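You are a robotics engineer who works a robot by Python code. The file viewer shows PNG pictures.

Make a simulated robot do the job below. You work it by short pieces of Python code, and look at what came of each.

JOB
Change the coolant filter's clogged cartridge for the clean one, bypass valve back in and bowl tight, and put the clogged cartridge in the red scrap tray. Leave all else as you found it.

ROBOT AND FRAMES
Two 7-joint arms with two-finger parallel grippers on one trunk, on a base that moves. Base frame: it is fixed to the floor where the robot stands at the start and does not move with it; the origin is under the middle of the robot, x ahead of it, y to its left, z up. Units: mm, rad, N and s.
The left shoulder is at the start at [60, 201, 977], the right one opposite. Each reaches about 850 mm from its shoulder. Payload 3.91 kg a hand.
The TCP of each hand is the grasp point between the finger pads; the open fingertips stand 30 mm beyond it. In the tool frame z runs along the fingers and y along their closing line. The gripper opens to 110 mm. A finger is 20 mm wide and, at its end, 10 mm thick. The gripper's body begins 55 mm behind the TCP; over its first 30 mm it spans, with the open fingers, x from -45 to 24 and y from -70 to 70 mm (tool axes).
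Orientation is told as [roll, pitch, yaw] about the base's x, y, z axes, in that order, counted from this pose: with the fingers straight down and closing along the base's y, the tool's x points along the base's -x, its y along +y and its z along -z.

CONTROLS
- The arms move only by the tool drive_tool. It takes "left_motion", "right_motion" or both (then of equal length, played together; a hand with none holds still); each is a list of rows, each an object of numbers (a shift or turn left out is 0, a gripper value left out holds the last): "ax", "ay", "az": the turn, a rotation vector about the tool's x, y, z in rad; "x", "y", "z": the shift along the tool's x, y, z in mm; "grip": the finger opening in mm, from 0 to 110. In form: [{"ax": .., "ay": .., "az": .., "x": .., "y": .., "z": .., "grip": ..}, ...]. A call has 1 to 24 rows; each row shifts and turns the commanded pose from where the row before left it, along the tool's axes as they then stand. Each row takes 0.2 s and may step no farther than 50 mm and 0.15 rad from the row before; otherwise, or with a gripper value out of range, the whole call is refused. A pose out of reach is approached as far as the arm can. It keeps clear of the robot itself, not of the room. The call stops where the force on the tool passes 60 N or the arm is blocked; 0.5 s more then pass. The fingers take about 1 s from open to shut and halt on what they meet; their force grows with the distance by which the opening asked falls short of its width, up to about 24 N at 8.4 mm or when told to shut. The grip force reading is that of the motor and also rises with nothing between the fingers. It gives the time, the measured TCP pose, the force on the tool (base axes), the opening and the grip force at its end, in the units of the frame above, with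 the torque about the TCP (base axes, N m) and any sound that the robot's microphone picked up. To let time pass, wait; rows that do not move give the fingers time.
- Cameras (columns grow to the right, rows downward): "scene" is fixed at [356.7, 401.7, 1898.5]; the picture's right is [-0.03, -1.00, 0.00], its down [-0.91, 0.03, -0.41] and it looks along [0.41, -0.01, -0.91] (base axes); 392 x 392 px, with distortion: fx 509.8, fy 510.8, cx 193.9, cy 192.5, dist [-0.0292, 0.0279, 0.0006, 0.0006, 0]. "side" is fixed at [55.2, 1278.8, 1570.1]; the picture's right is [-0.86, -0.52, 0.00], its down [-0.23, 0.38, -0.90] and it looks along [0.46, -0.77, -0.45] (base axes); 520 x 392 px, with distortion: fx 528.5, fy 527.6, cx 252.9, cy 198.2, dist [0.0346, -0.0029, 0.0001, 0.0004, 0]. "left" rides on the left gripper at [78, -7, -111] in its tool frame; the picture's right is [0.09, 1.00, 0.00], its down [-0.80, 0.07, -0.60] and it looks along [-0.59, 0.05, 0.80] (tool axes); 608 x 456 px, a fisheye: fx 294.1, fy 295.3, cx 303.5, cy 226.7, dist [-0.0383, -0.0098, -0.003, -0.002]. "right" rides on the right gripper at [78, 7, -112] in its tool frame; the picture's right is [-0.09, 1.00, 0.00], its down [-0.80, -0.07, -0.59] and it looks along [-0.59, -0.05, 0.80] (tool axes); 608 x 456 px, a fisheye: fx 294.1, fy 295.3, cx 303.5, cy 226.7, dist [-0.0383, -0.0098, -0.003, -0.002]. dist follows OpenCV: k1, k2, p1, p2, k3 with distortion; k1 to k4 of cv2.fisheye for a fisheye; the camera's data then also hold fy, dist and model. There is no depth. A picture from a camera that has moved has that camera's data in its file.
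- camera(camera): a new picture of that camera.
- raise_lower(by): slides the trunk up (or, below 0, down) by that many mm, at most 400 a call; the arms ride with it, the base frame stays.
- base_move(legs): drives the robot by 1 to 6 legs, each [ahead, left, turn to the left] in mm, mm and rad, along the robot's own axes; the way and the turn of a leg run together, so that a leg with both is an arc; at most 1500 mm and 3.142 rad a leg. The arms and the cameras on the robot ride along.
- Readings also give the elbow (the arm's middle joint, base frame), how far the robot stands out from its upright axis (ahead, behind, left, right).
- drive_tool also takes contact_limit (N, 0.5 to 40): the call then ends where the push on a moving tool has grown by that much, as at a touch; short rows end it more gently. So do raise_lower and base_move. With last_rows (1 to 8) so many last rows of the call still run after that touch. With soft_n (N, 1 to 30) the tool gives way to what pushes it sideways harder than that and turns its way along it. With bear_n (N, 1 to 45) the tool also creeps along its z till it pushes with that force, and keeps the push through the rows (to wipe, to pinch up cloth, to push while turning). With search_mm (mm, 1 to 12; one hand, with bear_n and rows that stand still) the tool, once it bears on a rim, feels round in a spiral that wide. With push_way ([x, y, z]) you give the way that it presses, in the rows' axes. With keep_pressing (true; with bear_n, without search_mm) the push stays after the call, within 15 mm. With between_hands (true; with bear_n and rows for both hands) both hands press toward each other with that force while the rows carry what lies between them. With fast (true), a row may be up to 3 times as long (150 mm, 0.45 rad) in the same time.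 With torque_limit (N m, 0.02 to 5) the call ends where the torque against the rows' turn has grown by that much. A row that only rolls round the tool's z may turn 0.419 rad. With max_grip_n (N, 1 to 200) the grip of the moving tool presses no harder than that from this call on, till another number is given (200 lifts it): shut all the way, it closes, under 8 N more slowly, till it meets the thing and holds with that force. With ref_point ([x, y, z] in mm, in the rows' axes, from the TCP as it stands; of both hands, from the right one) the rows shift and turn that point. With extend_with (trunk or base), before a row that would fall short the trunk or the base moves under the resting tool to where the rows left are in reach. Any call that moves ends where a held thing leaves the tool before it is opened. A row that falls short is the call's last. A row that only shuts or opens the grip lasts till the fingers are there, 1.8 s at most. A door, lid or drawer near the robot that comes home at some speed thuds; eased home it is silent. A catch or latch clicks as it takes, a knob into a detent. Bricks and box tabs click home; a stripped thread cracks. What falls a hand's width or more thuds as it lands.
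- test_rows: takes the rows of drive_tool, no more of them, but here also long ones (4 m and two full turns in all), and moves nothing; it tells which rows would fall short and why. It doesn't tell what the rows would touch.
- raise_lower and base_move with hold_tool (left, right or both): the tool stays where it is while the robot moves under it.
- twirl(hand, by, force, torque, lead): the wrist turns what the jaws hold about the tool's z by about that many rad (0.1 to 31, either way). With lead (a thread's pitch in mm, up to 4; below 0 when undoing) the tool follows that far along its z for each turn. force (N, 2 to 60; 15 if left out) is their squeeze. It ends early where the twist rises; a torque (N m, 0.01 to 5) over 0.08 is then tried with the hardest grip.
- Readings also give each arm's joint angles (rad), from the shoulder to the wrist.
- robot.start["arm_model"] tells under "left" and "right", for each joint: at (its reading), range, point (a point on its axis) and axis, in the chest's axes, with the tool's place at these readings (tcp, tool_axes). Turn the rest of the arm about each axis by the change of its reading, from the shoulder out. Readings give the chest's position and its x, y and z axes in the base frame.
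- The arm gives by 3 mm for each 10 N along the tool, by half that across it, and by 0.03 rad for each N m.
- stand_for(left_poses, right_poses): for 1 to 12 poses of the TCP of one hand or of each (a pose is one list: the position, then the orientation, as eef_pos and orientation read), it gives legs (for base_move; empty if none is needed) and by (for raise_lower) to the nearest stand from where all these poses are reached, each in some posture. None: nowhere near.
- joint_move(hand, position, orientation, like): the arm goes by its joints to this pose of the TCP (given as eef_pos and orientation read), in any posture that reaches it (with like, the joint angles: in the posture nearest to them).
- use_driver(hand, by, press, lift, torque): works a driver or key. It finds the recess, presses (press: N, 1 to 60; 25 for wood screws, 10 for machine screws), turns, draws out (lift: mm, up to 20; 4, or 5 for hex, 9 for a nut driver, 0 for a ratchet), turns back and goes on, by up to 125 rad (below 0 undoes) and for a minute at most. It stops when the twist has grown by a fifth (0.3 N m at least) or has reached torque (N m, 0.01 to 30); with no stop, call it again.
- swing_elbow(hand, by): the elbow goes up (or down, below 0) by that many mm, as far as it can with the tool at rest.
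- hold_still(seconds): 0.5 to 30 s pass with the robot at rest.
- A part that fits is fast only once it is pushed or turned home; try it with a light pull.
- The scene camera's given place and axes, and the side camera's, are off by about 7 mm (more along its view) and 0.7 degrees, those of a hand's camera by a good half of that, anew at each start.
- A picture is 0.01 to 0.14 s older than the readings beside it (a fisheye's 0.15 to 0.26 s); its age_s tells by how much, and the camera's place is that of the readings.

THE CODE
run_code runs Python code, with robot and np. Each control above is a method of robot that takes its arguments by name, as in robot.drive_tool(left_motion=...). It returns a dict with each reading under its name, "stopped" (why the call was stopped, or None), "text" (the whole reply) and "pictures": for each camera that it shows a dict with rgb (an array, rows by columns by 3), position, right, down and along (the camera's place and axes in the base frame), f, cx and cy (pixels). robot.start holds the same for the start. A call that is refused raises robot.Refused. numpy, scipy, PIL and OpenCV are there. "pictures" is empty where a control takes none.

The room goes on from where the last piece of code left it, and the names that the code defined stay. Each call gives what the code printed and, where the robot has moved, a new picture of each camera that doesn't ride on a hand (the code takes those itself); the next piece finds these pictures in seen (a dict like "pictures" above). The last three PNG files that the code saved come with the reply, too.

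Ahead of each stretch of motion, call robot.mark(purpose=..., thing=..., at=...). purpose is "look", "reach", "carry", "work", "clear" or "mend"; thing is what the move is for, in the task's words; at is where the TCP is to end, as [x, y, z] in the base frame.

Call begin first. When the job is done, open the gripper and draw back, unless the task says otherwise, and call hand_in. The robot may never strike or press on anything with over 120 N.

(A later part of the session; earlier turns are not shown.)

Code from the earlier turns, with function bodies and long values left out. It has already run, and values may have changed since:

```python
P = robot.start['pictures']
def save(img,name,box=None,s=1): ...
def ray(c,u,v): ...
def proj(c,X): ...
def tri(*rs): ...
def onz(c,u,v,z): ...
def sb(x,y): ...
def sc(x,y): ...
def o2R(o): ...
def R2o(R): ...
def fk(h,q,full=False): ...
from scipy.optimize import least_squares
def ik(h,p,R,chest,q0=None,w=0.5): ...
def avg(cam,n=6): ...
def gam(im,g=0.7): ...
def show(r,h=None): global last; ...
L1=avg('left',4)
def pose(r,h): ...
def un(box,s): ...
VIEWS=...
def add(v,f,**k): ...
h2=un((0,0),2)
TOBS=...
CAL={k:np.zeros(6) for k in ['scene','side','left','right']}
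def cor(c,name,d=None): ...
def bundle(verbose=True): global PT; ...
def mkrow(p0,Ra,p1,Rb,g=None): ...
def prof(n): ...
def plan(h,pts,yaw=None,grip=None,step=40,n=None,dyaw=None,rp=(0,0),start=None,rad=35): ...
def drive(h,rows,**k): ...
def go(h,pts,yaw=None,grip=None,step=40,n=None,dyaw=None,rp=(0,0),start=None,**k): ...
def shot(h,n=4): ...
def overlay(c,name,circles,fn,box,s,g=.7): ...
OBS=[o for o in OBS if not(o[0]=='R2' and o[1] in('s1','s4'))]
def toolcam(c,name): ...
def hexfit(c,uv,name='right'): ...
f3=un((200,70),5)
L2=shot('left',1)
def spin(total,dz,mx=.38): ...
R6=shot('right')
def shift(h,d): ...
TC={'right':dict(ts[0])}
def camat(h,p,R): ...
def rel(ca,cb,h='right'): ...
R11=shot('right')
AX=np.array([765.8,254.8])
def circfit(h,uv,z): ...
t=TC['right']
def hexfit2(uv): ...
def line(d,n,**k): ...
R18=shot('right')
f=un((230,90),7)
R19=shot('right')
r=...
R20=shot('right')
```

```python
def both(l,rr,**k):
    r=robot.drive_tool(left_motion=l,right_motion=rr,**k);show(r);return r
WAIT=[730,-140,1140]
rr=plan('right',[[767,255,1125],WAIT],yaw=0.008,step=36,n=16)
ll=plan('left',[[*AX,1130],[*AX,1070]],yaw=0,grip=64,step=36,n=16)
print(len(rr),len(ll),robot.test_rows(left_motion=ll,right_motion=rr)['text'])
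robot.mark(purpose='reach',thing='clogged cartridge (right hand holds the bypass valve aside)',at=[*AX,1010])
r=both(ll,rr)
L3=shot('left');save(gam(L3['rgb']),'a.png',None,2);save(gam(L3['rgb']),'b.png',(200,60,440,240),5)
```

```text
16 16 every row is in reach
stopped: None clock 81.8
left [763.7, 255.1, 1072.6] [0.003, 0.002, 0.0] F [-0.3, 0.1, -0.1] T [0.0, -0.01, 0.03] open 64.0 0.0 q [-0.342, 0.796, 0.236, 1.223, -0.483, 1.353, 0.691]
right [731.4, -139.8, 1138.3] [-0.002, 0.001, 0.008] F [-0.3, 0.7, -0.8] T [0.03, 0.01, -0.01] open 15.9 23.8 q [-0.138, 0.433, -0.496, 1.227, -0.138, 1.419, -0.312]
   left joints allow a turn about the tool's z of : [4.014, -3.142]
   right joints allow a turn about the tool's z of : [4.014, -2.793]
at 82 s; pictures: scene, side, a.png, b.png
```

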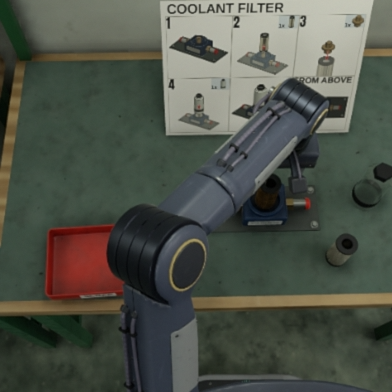

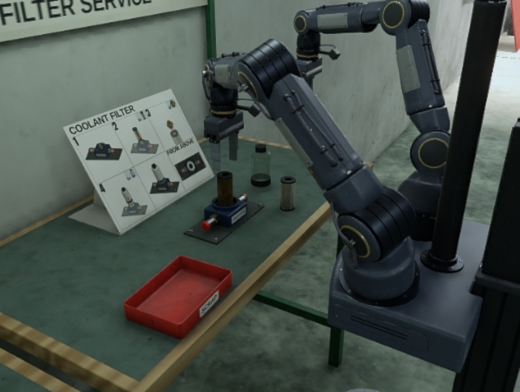

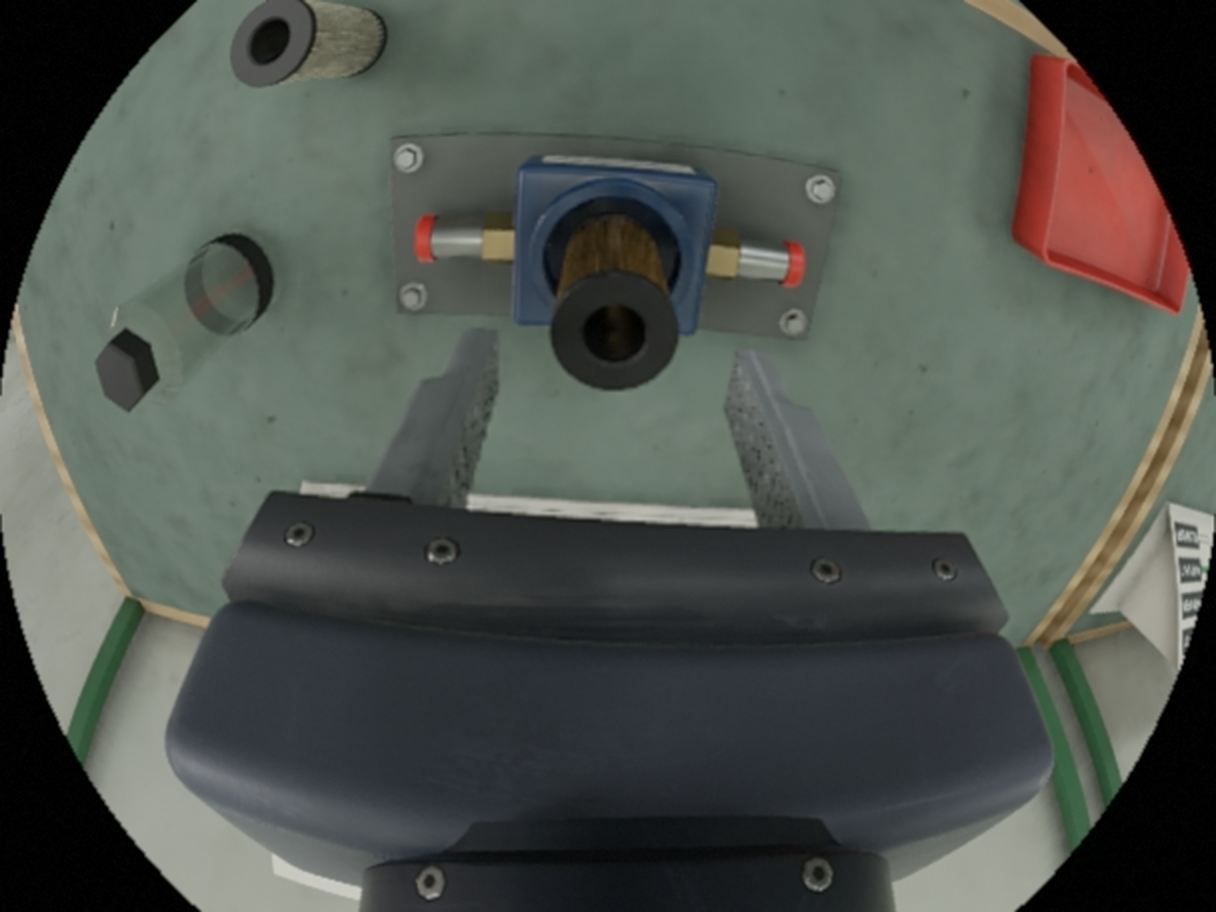

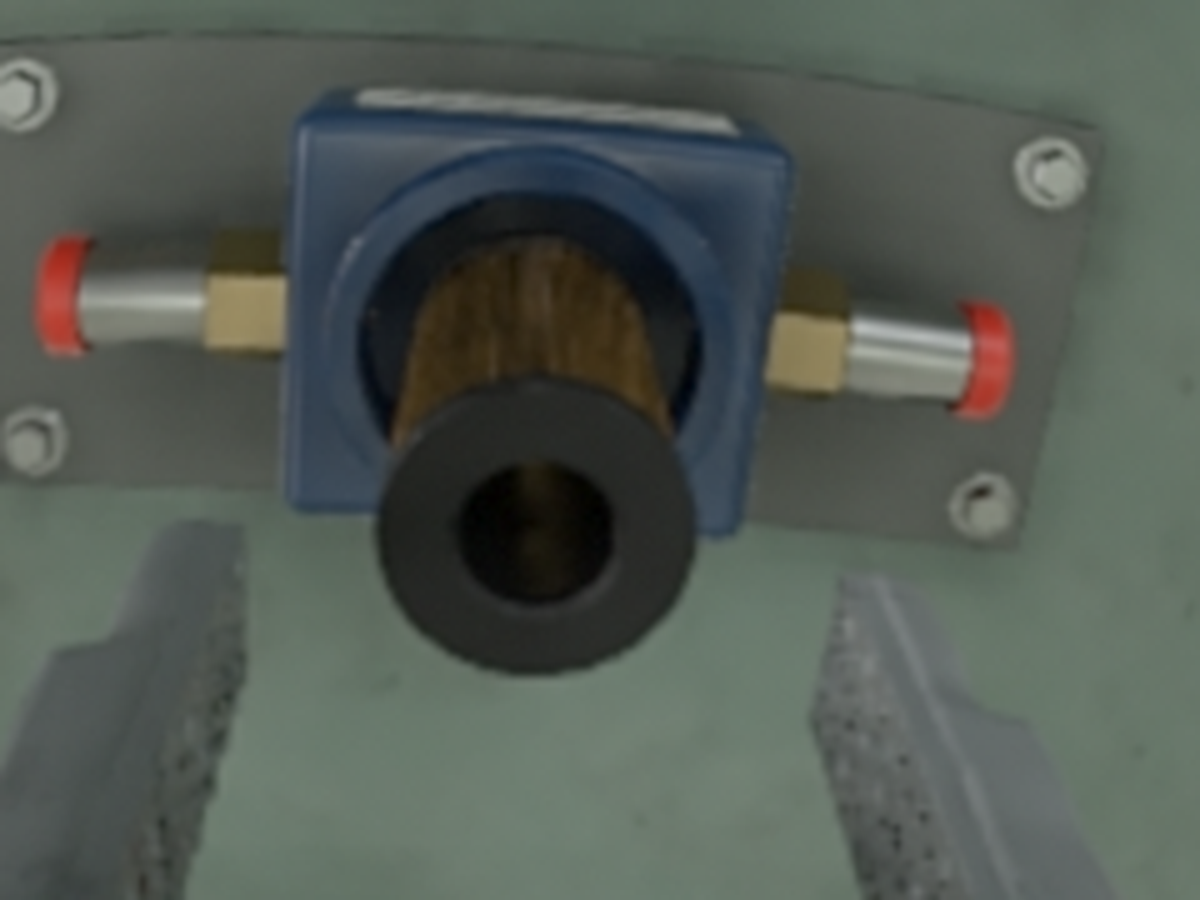

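```python
VIEWS['L3']=('left',L3);f=un((200,60),5)
add('L3',f,NR=(20,95),FR=(33,441),NL=(1051,174),FL=(983,506),pNL=(1102,129),pFL=(1019,548))
add('L3',h2,pNR=(391,137),pFR=(397,312),clean=(269,41),s4=(271,420),s2=(112,227),s1=(781,92))
OBS=[o for o in OBS if not(o[0]=='L3' and o[1] in('s2','s4'))]
TOBS+= [('L3',[10,-32,30],f(244,526)),('L3',[-10,-32,30],f(248,668)),('L3',[10,32,30],f(840,576)),('L3',[-10,32,30],f(810,716))]
VIEWS['R11']=('right',R11);add('R11',f3,NR=(14,122),FR=(87,446),NL=(1021,30),FL=(1014,366))
VIEWS['R6']=('right',R6);add('R6',f3,NL=(95,475),NR=(1035,356),FR=(1024,10))
CALR=CAL['right'].copy()
bundle()
ts=[toolcam(c,'left') for c in (P['left'],L1,L2,L3)]
TC['left']=dict(ts[0])
for k in('position','right','down','along'): TC['left'][k]=np.mean([t[k] for t in ts],0)
print(TC['left']['position'],ts[-1]['position'])
print('tips',[onz(TC['left'],*uv,30) for v,t,uv in TOBS if v=='L3'])
print('tipsR',[onz(TC['right'],*uv,30) for v,t,uv in TOBS if v=='R1'])
for z in (56,58.5,61):
  print(z,'cap',circfit('left',[f(*p) for p in [(377,530),(698,535),(537,675),(420,630),(652,632)]],z),'hole',circfit('left',[f(*p) for p in [(458,532),(615,532),(537,459),(537,605)]],z))
c=cor(L1,'left');print([onz(c,*h2(*p),915) for p in [(583,160),(795,174),(781,308),(581,303)]])
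```

```text
S {}
D {'FL': [-0.8, -0.1]}
R0 {}
L0 {}
R1 {'cR': [-0.3, 1.1]}
L1 {}
R2 {'FR': [0.4, -0.9]}
L3 {}
R11 {}
R6 {'NL': [-1.2, -1.7], 'FR': [0.9, 0.5]}
tool R1 [ 0.8 -0.7]
tool R1 [1.5 0.9]
tool R1 [ 0.1 -0.8]
tool R1 [-0.2  0.7]
tool L3 [ 1.6 -0.8]
tool L3 [0.9 2.8]
tool L3 [ 0.  -1.1]
tool L3 [-0.6  1.7]
scene [-5.4  0.3 -0.8] [-0.0104 -0.0047 -0.0146]
side [-2.  -0.2  1.4] [-0.0051 -0.0013  0.0006]
left [-2.5  4.3  0.7] [ 0.0016 -0.0017  0.0019]
right [-2.  -3.4 -1.3] [-0.0042 -0.0038 -0.0016]
FL [804.8 362.5 885.7]
FR [807.4 146.9 884.6]
NL [724.9 361.4 887.2]
NR [727.5 146.  885.4]
cL [948.9 462.5 882.5]
cR [951.3  43.6 886.6]
clean [657.4 108.7 966.7]
hex [ 765.7  254.3 1056.7]
pFL [816.1 374.7 882.7]
pFR [818.2 135.7 883.4]
pNL [713.5 373.5 881.9]
pNR [715.6 135.1 881.3]
s1 [676.6 334.4 878.6]
s2 [792.6  44.5 885.8]
s3 [806.7 101.3 879.1]
s4 [899.4  27.7 881.9]
tc [ 563.8 -326.6  873.7]
bolt mean [766.15  254.2   885.725]
[  75.51024951   -8.75664625 -112.79813148] [  76.15373886   -8.67354281 -112.81327093]
tips [array([  8.9, -32.9,  30. ]), array([ -8.8, -32.6,  30. ]), array([ 8.6, 32.1, 30. ]), array([-9.6, 32.1, 30. ])]
tipsR [array([ 10.5, -55.2,  30. ]), array([ -8.4, -55.4,  30. ]), array([10.2, 55.4, 30. ]), array([-8.9, 55.5, 30. ])]
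56 cap (array([-2.040e+00, -2.000e-02,  2.027e+01]), np.float64(0.05)) hole (array([-1.66, -0.19, 10.02]), np.float64(0.15))
58.5 cap (array([-3.19,  0.11, 20.57]), np.float64(0.05)) hole (array([-2.81, -0.07, 10.17]), np.float64(0.15))
61 cap (array([-4.34,  0.24, 20.87]), np.float64(0.05)) hole (array([-3.95,  0.06, 10.32]), np.float64(0.15))
[array([584.5, 496.4, 915. ]), array([572.7, 691. , 915. ]), array([711. , 702.3, 915. ]), array([726.2, 503.3, 915. ])]
at 82 s; pictures: none, as the robot has not moved
```

```python
r=drive('left',line([-2.6,.3,62],6))
L4=shot('left');save(gam(L4['rgb']),'a.png',(210,90,410,270),6)
```

```text
stopped: None clock 83.3
left [766.2, 253.8, 1010.1] [0.005, 0.003, 0.0] F [-0.6, -0.7, -0.3] T [-0.04, -0.01, 0.01] open 64.0 0.0 q [-0.298, 0.866, 0.232, 1.306, -0.527, 1.208, 0.723]
   left joints allow a turn about the tool's z of : [4.014, -3.142]
at 83 s; pictures: scene, side, a.png
```

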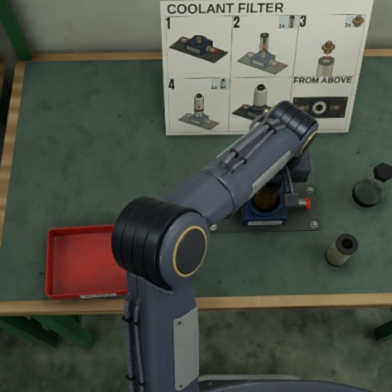

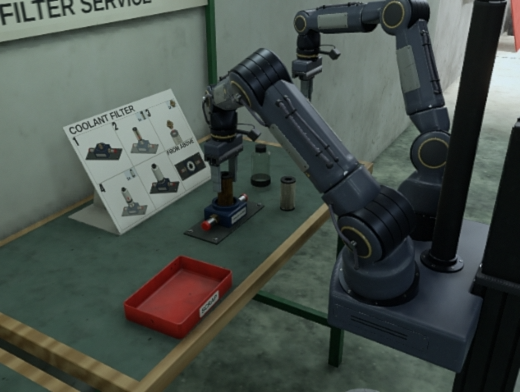

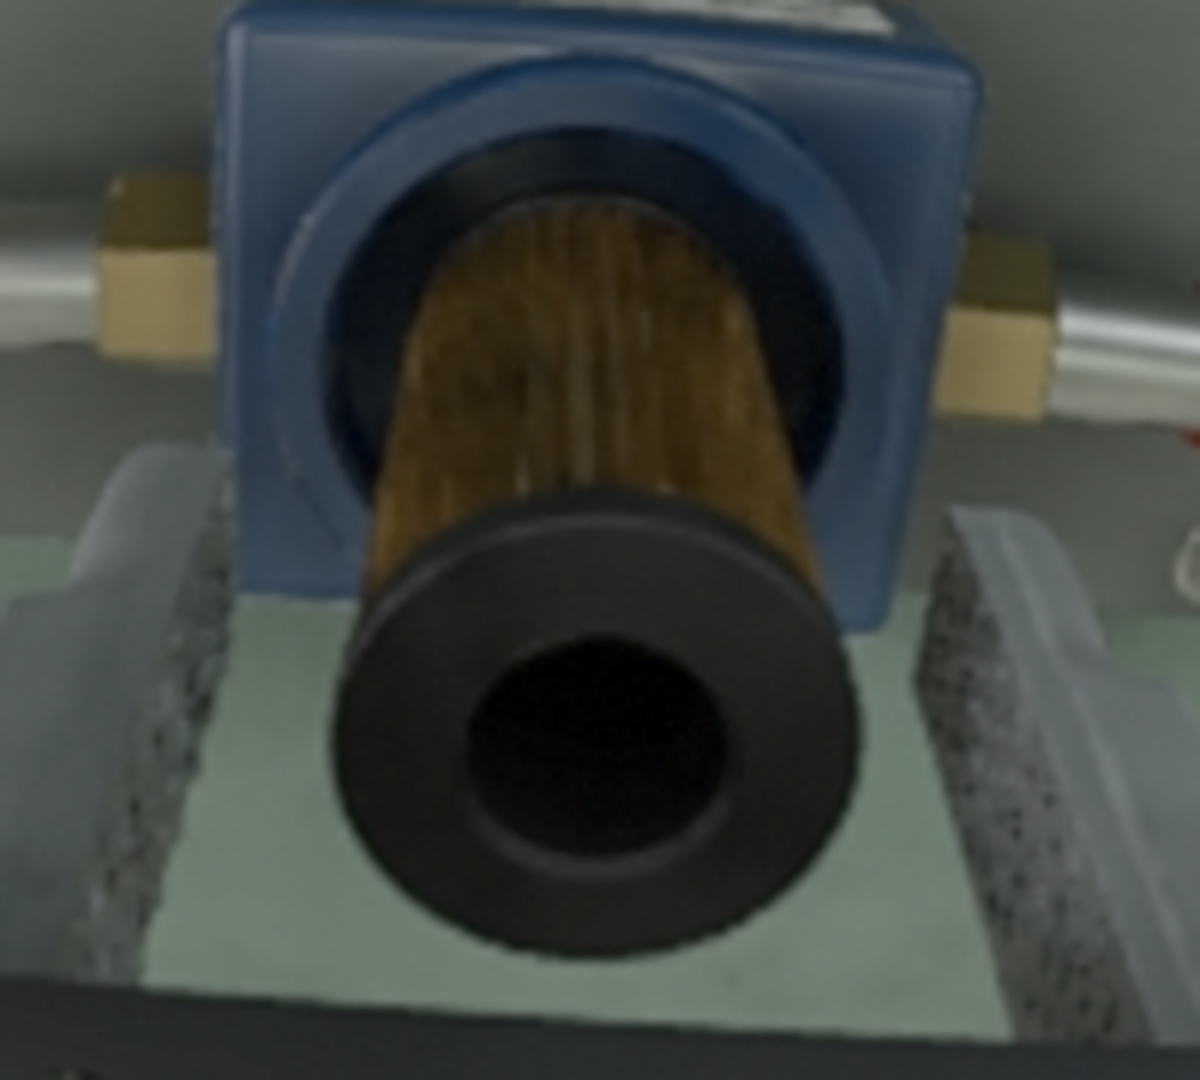

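```python
f=un((210,90),6)
cf=circfit('left',[f(*p) for p in [(332,735),(863,740),(597,961),(597,514),(400,890),(795,888)]],-4);print(cf)
dy=float(np.clip(cf[0][1]+.3,-1.5,1.5))
r=drive('left',[dict(y=dy,grip=48),dict(grip=0),dict(),dict()])
CART=np.array(last['left_eef_pos']);CO=np.array(last['left_orientation']);L5=shot('left')
robot.mark(purpose='work',thing='clogged cartridge (pull off)',at=[*AX,1050])
if 34<r['left_opening']<44:
    r=drive('left',line([0,0,-36],9)+[dict(),dict()],contact_limit=25)
L6=shot('left');save(gam(L5['rgb']),'a.png',(210,90,410,270),5);save(gam(L6['rgb']),'b.png',(210,90,410,270),5)
save(gam(avg('side')['rgb']),'c.png',(195,148,260,232),12)
```

```text
(array([ 1.77,  0.03, 20.03]), np.float64(0.13))
stopped: None clock 84.9
left [766.1, 254.1, 1010.3] [0.002, -0.005, -0.001] F [0.1, -1.1, 2.4] T [-0.06, 0.0, -0.02] open 41.3 24.1 q [-0.3, 0.862, 0.23, 1.311, -0.531, 1.199, 0.724]
   left_mean force : [-0.24, -0.49, 1.76]
   right_mean force : [-0.16, -0.27, -0.3]
   left joints allow a turn about the tool's z of : [4.014, -3.142]
stopped: None clock 87.3
left [765.2, 255.6, 1046.4] [0.002, -0.005, -0.001] F [-0.3, -0.5, -0.7] T [0.02, 0.01, -0.01] open 41.3 24.0 q [-0.319, 0.82, 0.239, 1.267, -0.508, 1.285, 0.707]
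   left_mean force : [-0.18, -0.12, -0.61]
   right_mean force : [0.08, -0.07, -0.17]
   left joints allow a turn about the tool's z of : [4.014, -3.142]
at 87 s; pictures: scene, side, a.png, b.png, c.png
```

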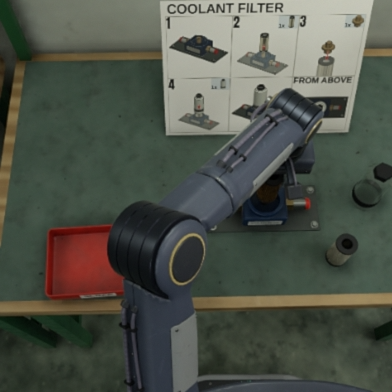

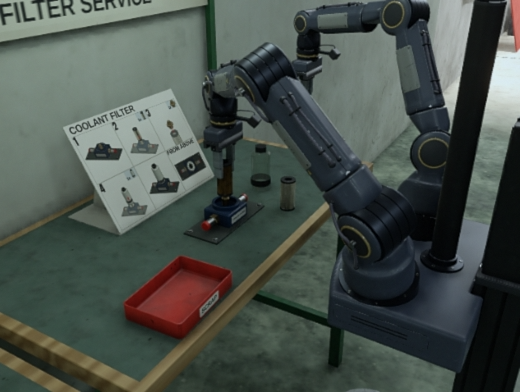

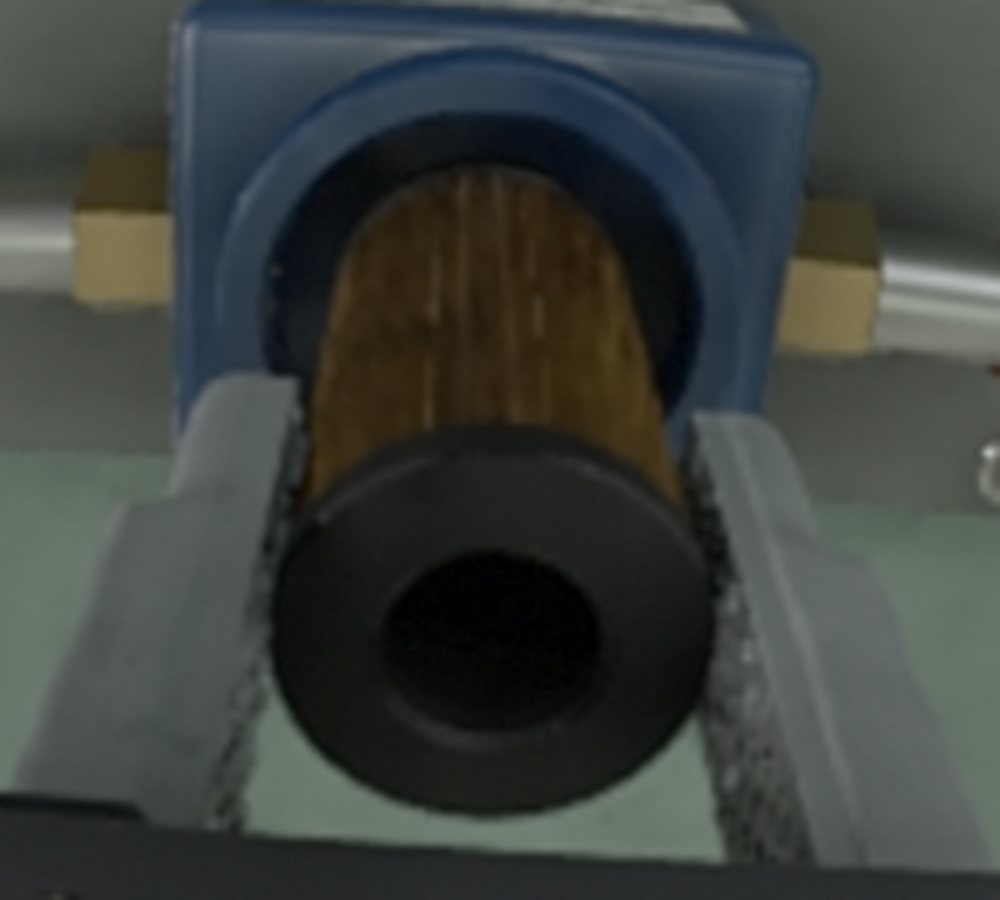

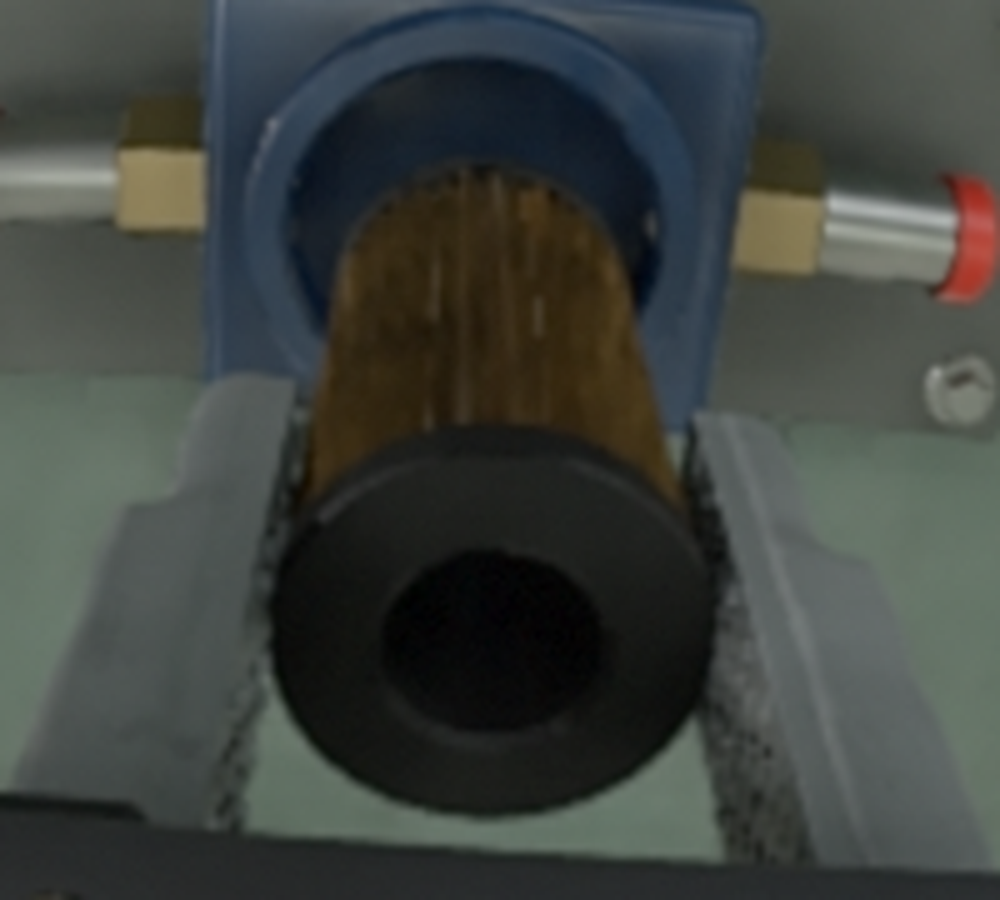

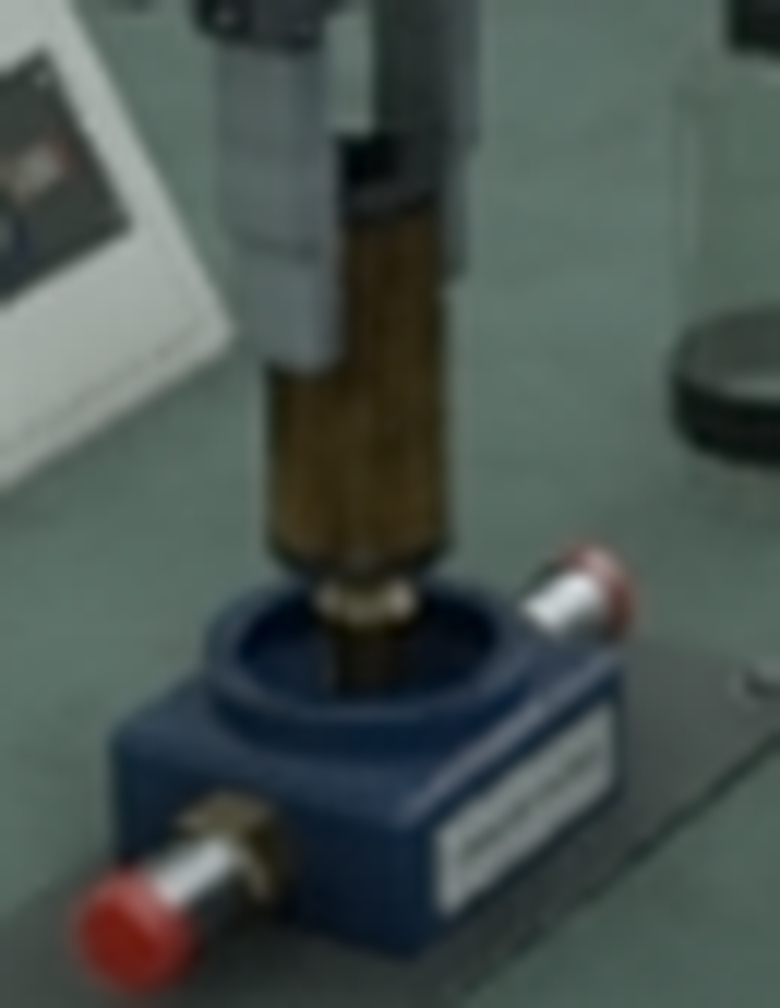

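```python
TR=np.array([650.,590.])
robot.mark(purpose='carry',thing='clogged cartridge',at=[*TR,965])
r=go('left',[[765.2,255.6,1075],[*TR,1065],[*TR,982]],yaw=0,step=38,start=(last['left_eef_pos'],[.002,-.002,0]))
if r['stopped'] is None:
    r=drive('left',line([0,0,26],9),contact_limit=3)
L7=shot('left');save(gam(L7['rgb']),'a.png',None,1.5)
S2=avg('scene');D2=avg('side')
save(gam(S2['rgb']),'b.png',(235,165,305,235),12)
x,y=AX;overlay(D2,'side',[(x,y,950,9)],'c.png',(195,178,260,232),12)
```

```text
stopped: None clock 91.1
left [650.6, 590.7, 981.2] [0.002, 0.003, 0.001] F [1.0, -0.2, -0.4] T [0.04, -0.02, -0.02] open 41.3 24.2 q [0.367, 0.339, 0.086, 1.857, -0.473, 0.901, 0.012]
   left joints allow a turn about the tool's z of : [3.491, -4.363]
stopped: stopped in row 6 (left hand): the force on the tool changed by as much as was asked; the commanded pose now lies on the row's line, as far along as the tool got clock 92.8
left [650.2, 589.7, 970.5] [0.002, 0.003, 0.001] F [0.6, -1.2, -0.7] T [0.01, 0.0, 0.04] open 41.3 23.7 q [0.368, 0.36, 0.075, 1.871, -0.485, 0.866, 0.021]
   left joints allow a turn about the tool's z of : [3.316, -4.363]
   stopped in row 6 (left hand) : the force on the tool changed by as much as was asked; the commanded pose now lies on the row's line, as far along as the tool got
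at 93 s; pictures: scene, side, a.png, b.png, c.png
```

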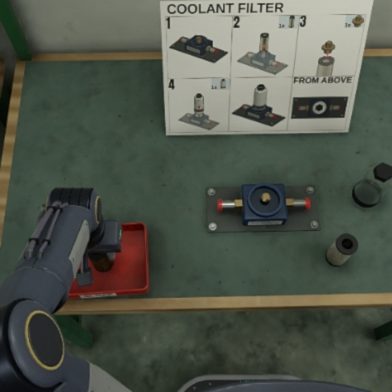

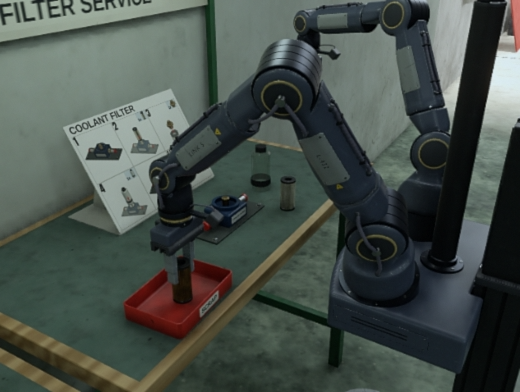

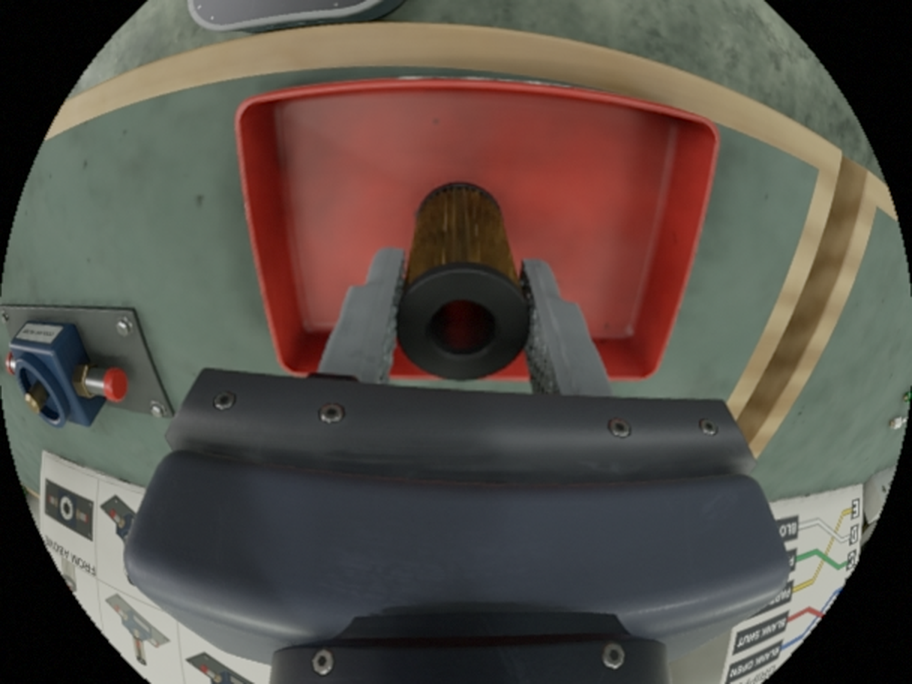

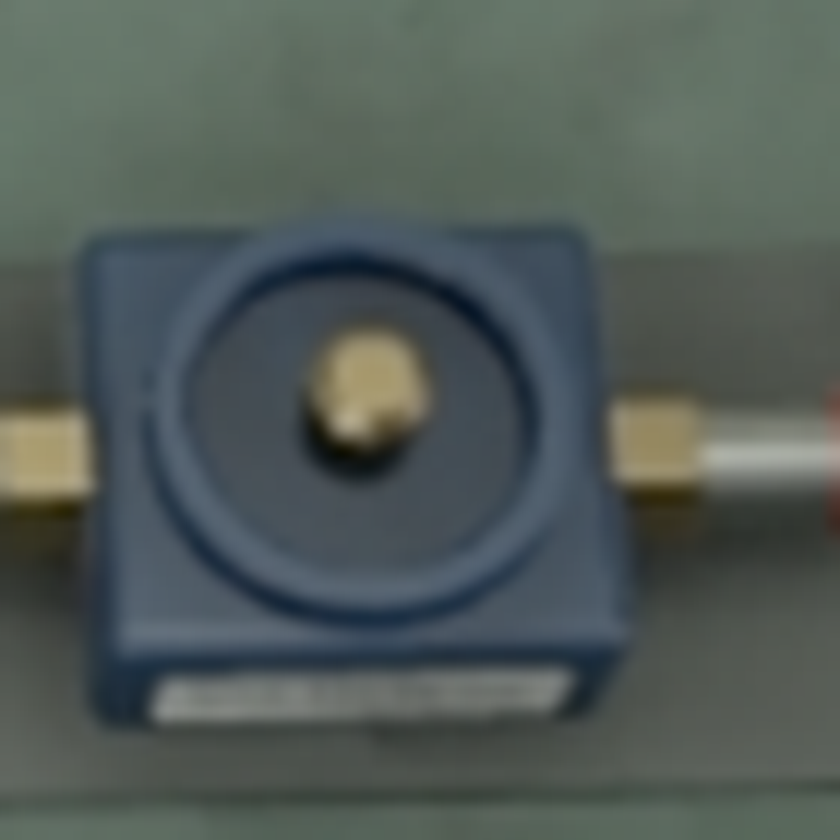

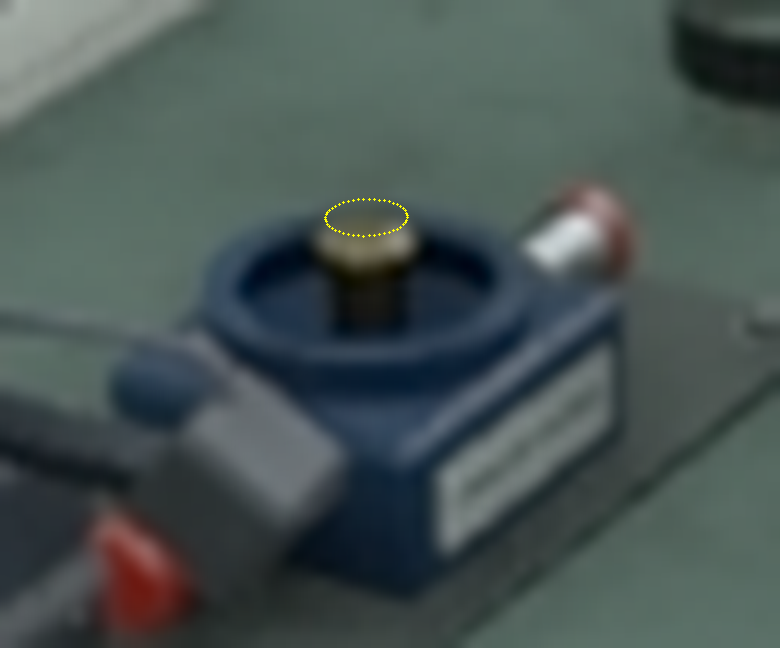

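```python
robot.mark(purpose='clear',thing='clogged cartridge',at=[*TR,1040])
r=drive('left',[dict(grip=64)])
CL=np.array([657.6,109.0])
robot.mark(purpose='reach',thing='clean cartridge',at=[*CL,963])
rows=plan('left',[[650.2,589.7,1065],[*CL,1060],[*CL,1022]],yaw=0,step=40)
print(len(rows),robot.test_rows(left_motion=rows)['text'])
r=drive('left',rows)
L8=shot('left');save(gam(L8['rgb']),'a.png',(200,60,440,240),5)
```

```text
stopped: None clock 93.5
left [651.1, 589.8, 970.7] [0.002, 0.003, 0.001] F [0.2, -0.1, -0.1] T [0.03, -0.05, 0.0] open 64.3 0.1 q [0.368, 0.361, 0.077, 1.866, -0.485, 0.869, 0.021]
   left_mean force : [-0.08, -0.21, 0.04]
   right_mean force : [-0.05, -0.25, -0.75]
   left joints allow a turn about the tool's z of : [3.316, -4.363]
17 every row is in reach
stopped: None clock 98.1
left [655.5, 109.5, 1020.9] [-0.002, -0.001, 0.001] F [-0.3, 0.0, -0.2] T [-0.01, -0.02, -0.01] open 64.3 0.1 q [-0.6, 0.925, 0.307, 1.363, -0.52, 1.199, 1.101]
   left joints allow a turn about the tool's z of : [4.363, -2.793]
at 98 s; pictures: scene, side, a.png
```

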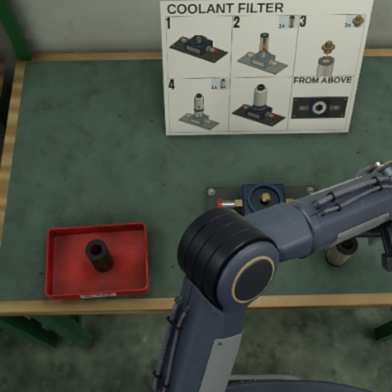

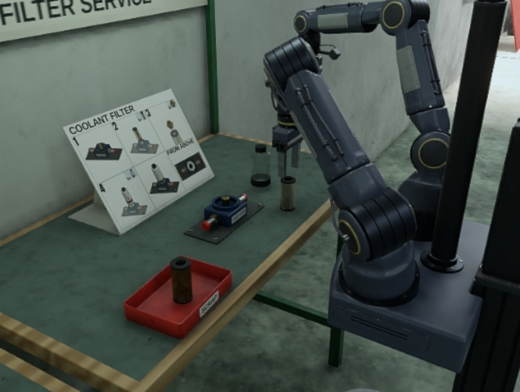

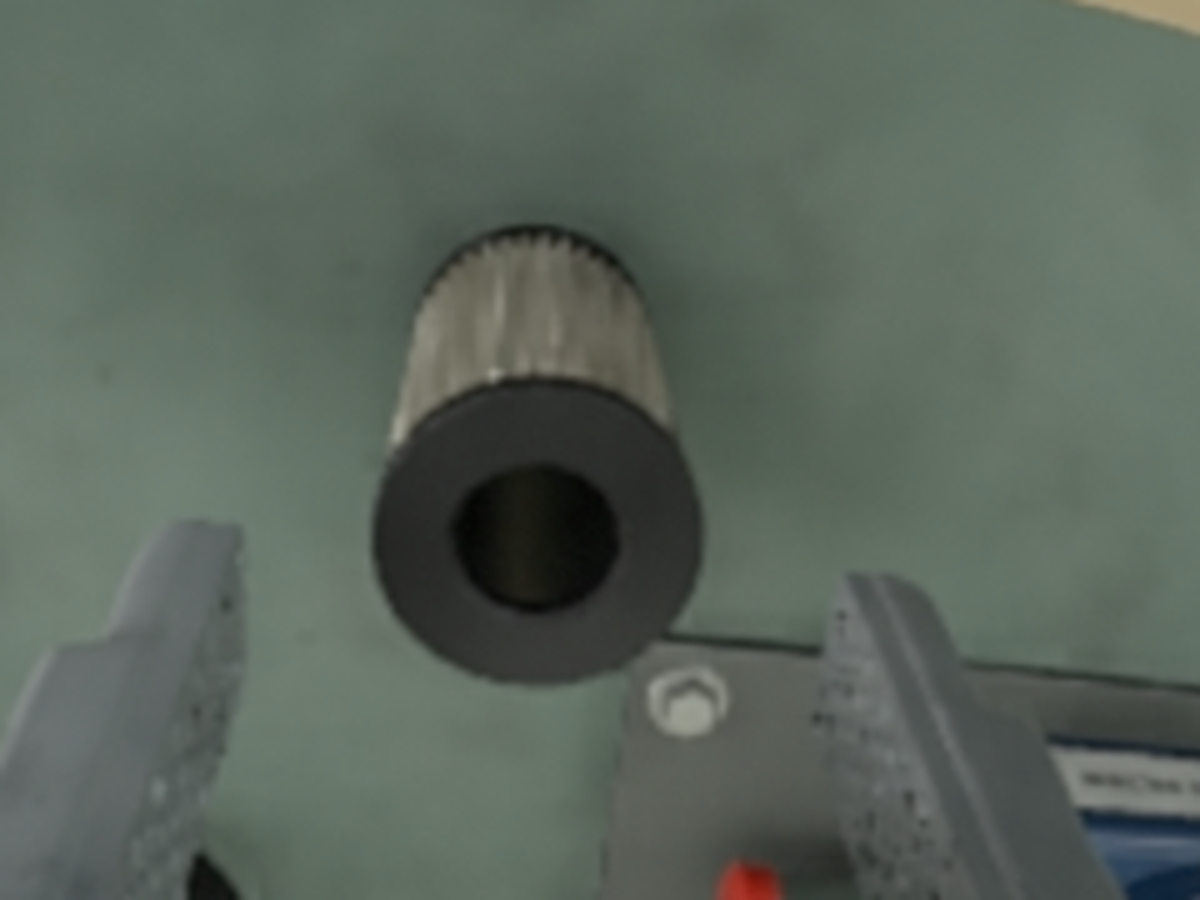

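```python
f=un((200,60),5)
for z in (52,54,56): print(z,circfit('left',[f(*p) for p in [(372,535),(704,540),(538,686),(416,638),(655,642)]],z))
cf=circfit('left',[f(*p) for p in [(372,535),(704,540),(538,686),(416,638),(655,642)]],53.5)[0]
r=drive('left',line([cf[0]+1.0,cf[1]+.3,57.5],6))
L9=shot('left');save(gam(L9['rgb']),'a.png',(210,90,410,270),6)
```

```text
52 (array([-1.07, -0.08, 20.5 ]), np.float64(0.02))
54 (array([-2.  ,  0.03, 20.75]), np.float64(0.02))
56 (array([-2.93,  0.13, 21.  ]), np.float64(0.02))
stopped: None clock 99.7
left [657.5, 109.3, 963.6] [0.0, -0.001, 0.003] F [1.2, -1.0, -0.2] T [0.01, -0.01, 0.03] open 64.3 0.0 q [-0.572, 1.007, 0.291, 1.417, -0.574, 1.073, 1.136]
   left joints allow a turn about the tool's z of : [4.363, -2.793]
at 100 s; pictures: scene, side, a.png
```

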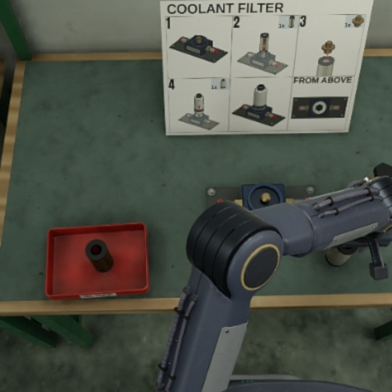

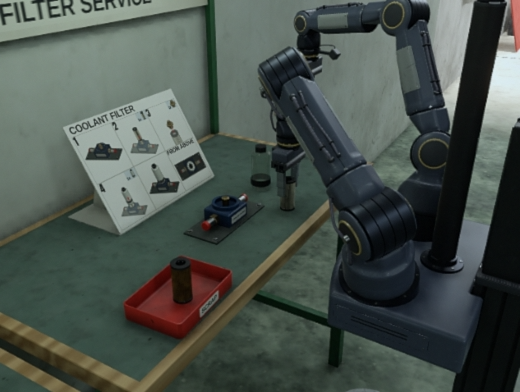

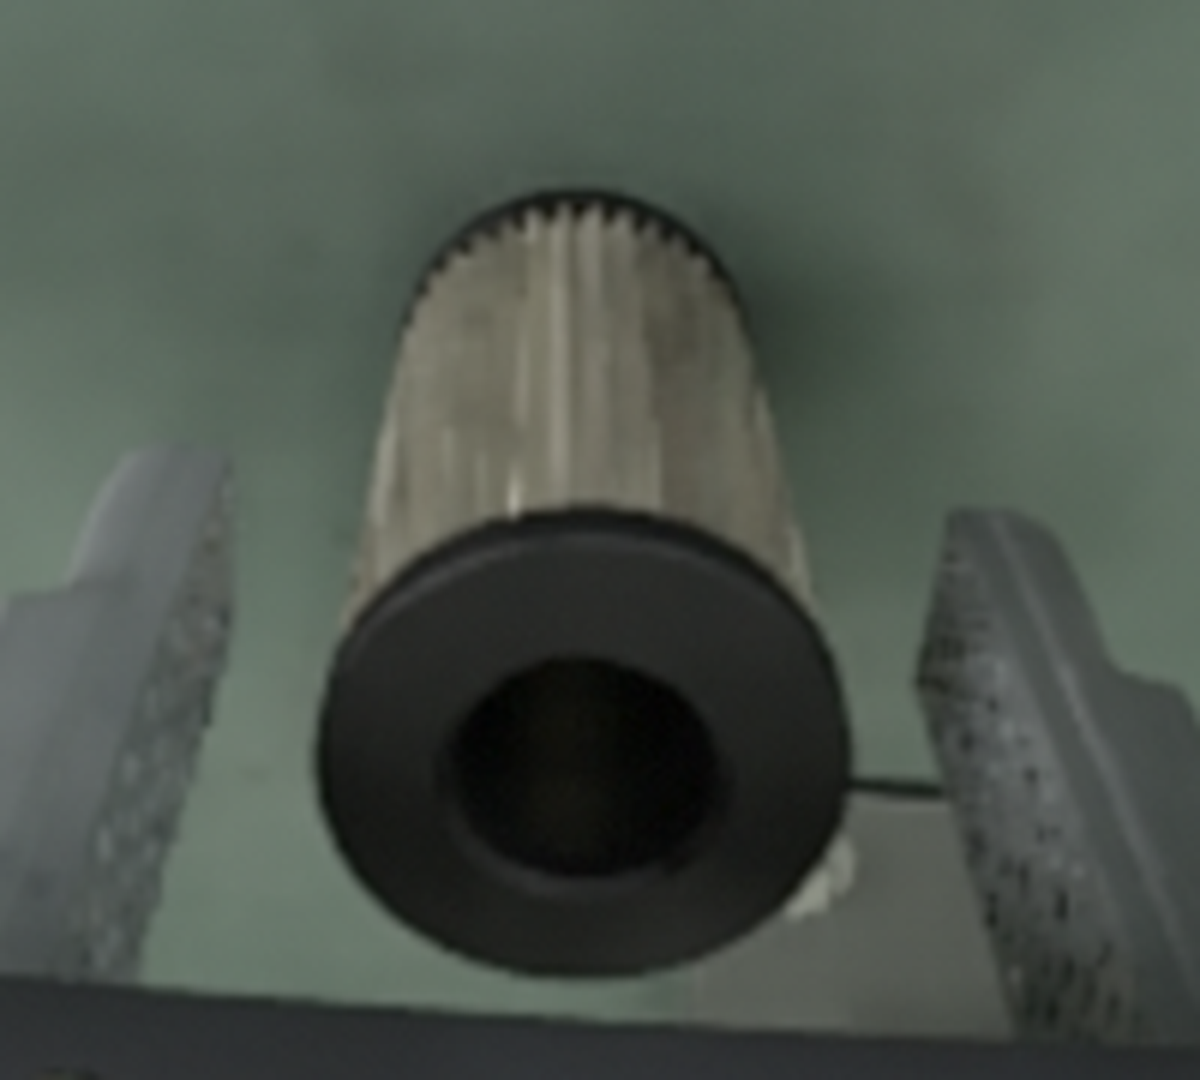

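```python
r=drive('left',[dict(y=-.4,grip=48),dict(grip=0),dict()])
L10=shot('left')
robot.mark(purpose='carry',thing='clean cartridge',at=list(CART))
if 38<r['left_opening']<44 and r['left_grasp_force']>18:
    p=last['left_eef_pos']
    r=go('left',[[p[0],p[1],1078],[765.8,254.6,1078],[765.8,254.6,1043]],yaw=-.001,rp=(.002,-.003),step=30)
L11=shot('left');save(gam(L11['rgb']),'a.png',(210,90,410,270),5)
save(gam(avg('side')['rgb']),'c.png',(195,148,260,232),12)
print(rel(L6,L11,'left'))
```

```text
stopped: None clock 101.0
left [657.4, 108.7, 965.7] [0.002, 0.001, 0.0] F [0.4, 0.3, 3.3] T [-0.04, -0.03, 0.01] open 41.2 24.0 q [-0.574, 1.009, 0.293, 1.408, -0.571, 1.082, 1.134]
   left_mean force : [-0.08, 0.22, 1.94]
   right_mean force : [-0.15, 0.05, -0.34]
   left joints allow a turn about the tool's z of : [4.363, -2.793]
stopped: None clock 104.1
left [764.1, 255.5, 1041.8] [0.0, -0.004, 0.001] F [1.3, 0.3, -0.6] T [0.03, -0.03, 0.01] open 41.2 23.9 q [-0.286, 0.826, 0.293, 1.278, -0.548, 1.283, 0.731]
   left joints allow a turn about the tool's z of : [4.014, -3.142]
(array([-0.45, -1.04, -3.51]), np.float64(0.32))
at 104 s; pictures: scene, side, a.png, c.png
```

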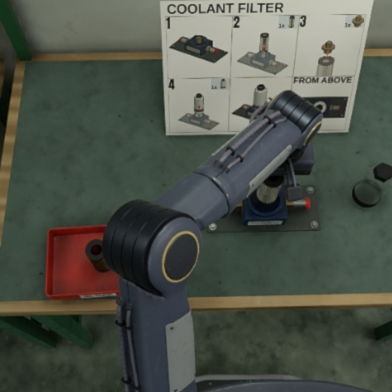

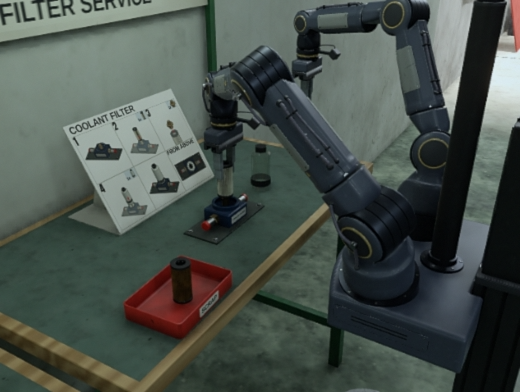

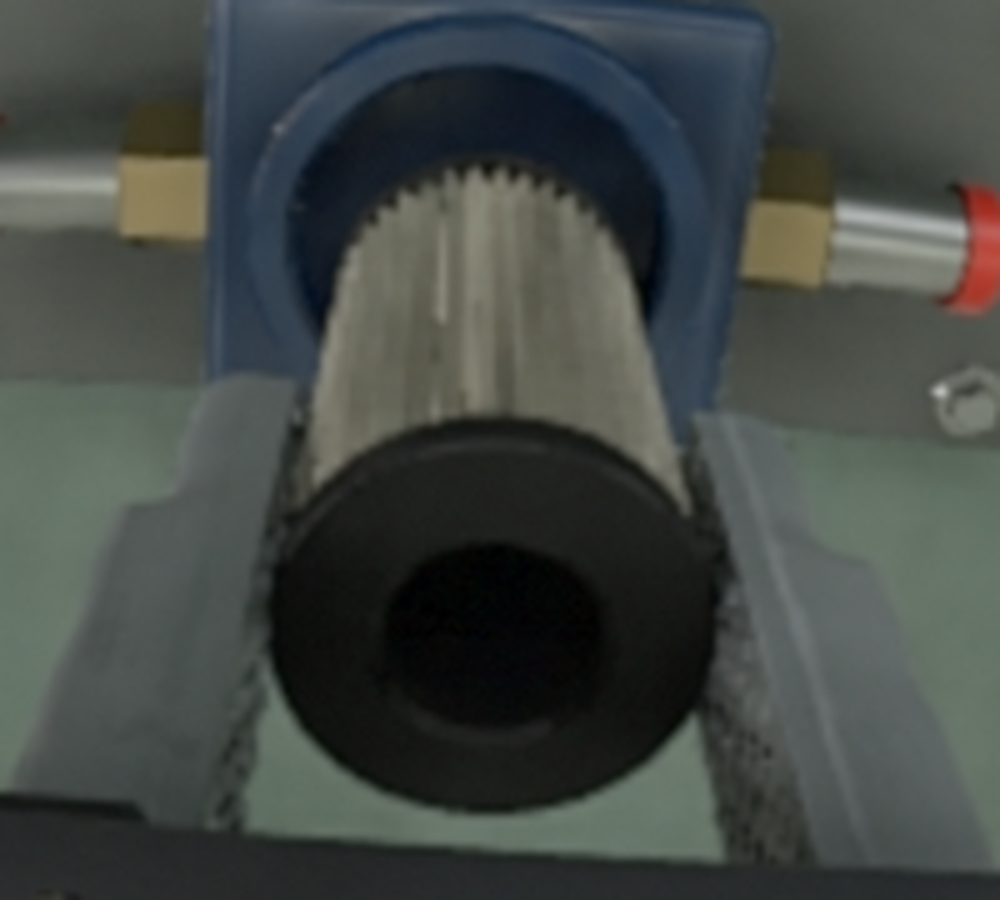

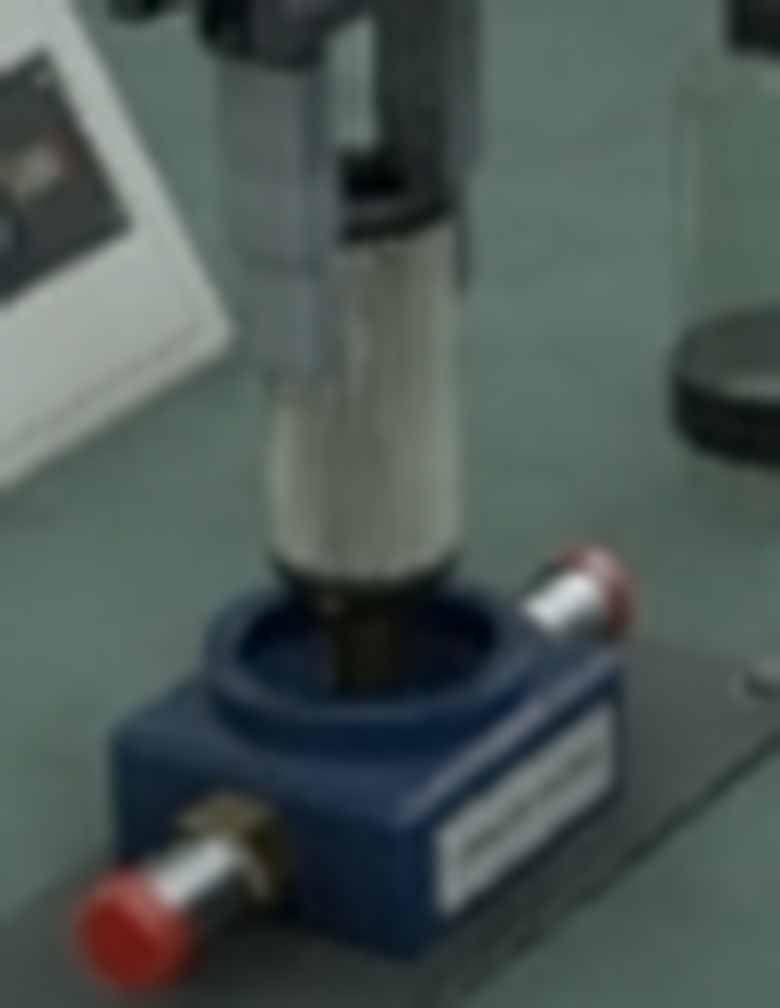

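```python
f=un((210,90),5)
print(circfit('left',[f(*p) for p in [(262,310),(705,320),(487,112)]],72.3),circfit('left',[f(*p) for p in [(287,235),(665,240),(480,64)]],104.5))
robot.mark(purpose='carry',thing='clean cartridge',at=list(CART))
r=drive('left',[dict(x=-.8,z=2),dict(x=-.4,z=3)]+[dict(z=3)]*10,contact_limit=6)
L12=shot('left');save(gam(L12['rgb']),'a.png',(210,90,410,270),5)
save(gam(avg('side')['rgb']),'c.png',(195,148,260,232),12)
```

```text
(array([-0.48, -0.53, 30.14]), np.float64(0.0)) (array([-0.27, -1.49, 29.4 ]), np.float64(0.0))
stopped: stopped in row 12 (left hand): the force on the tool changed by as much as was asked; the commanded pose now lies on the row's line, as far along as the tool got clock 107.2
left [767.1, 255.2, 1011.4] [0.0, -0.002, 0.001] F [-0.8, -0.7, 0.9] T [-0.01, 0.02, 0.0] open 41.2 24.1 q [-0.274, 0.866, 0.274, 1.309, -0.56, 1.21, 0.742]
   left joints allow a turn about the tool's z of : [4.014, -3.142]
   stopped in row 12 (left hand) : the force on the tool changed by as much as was asked; the commanded pose now lies on the row's line, as far along as the tool got
at 107 s; pictures: scene, side, a.png, c.png
```

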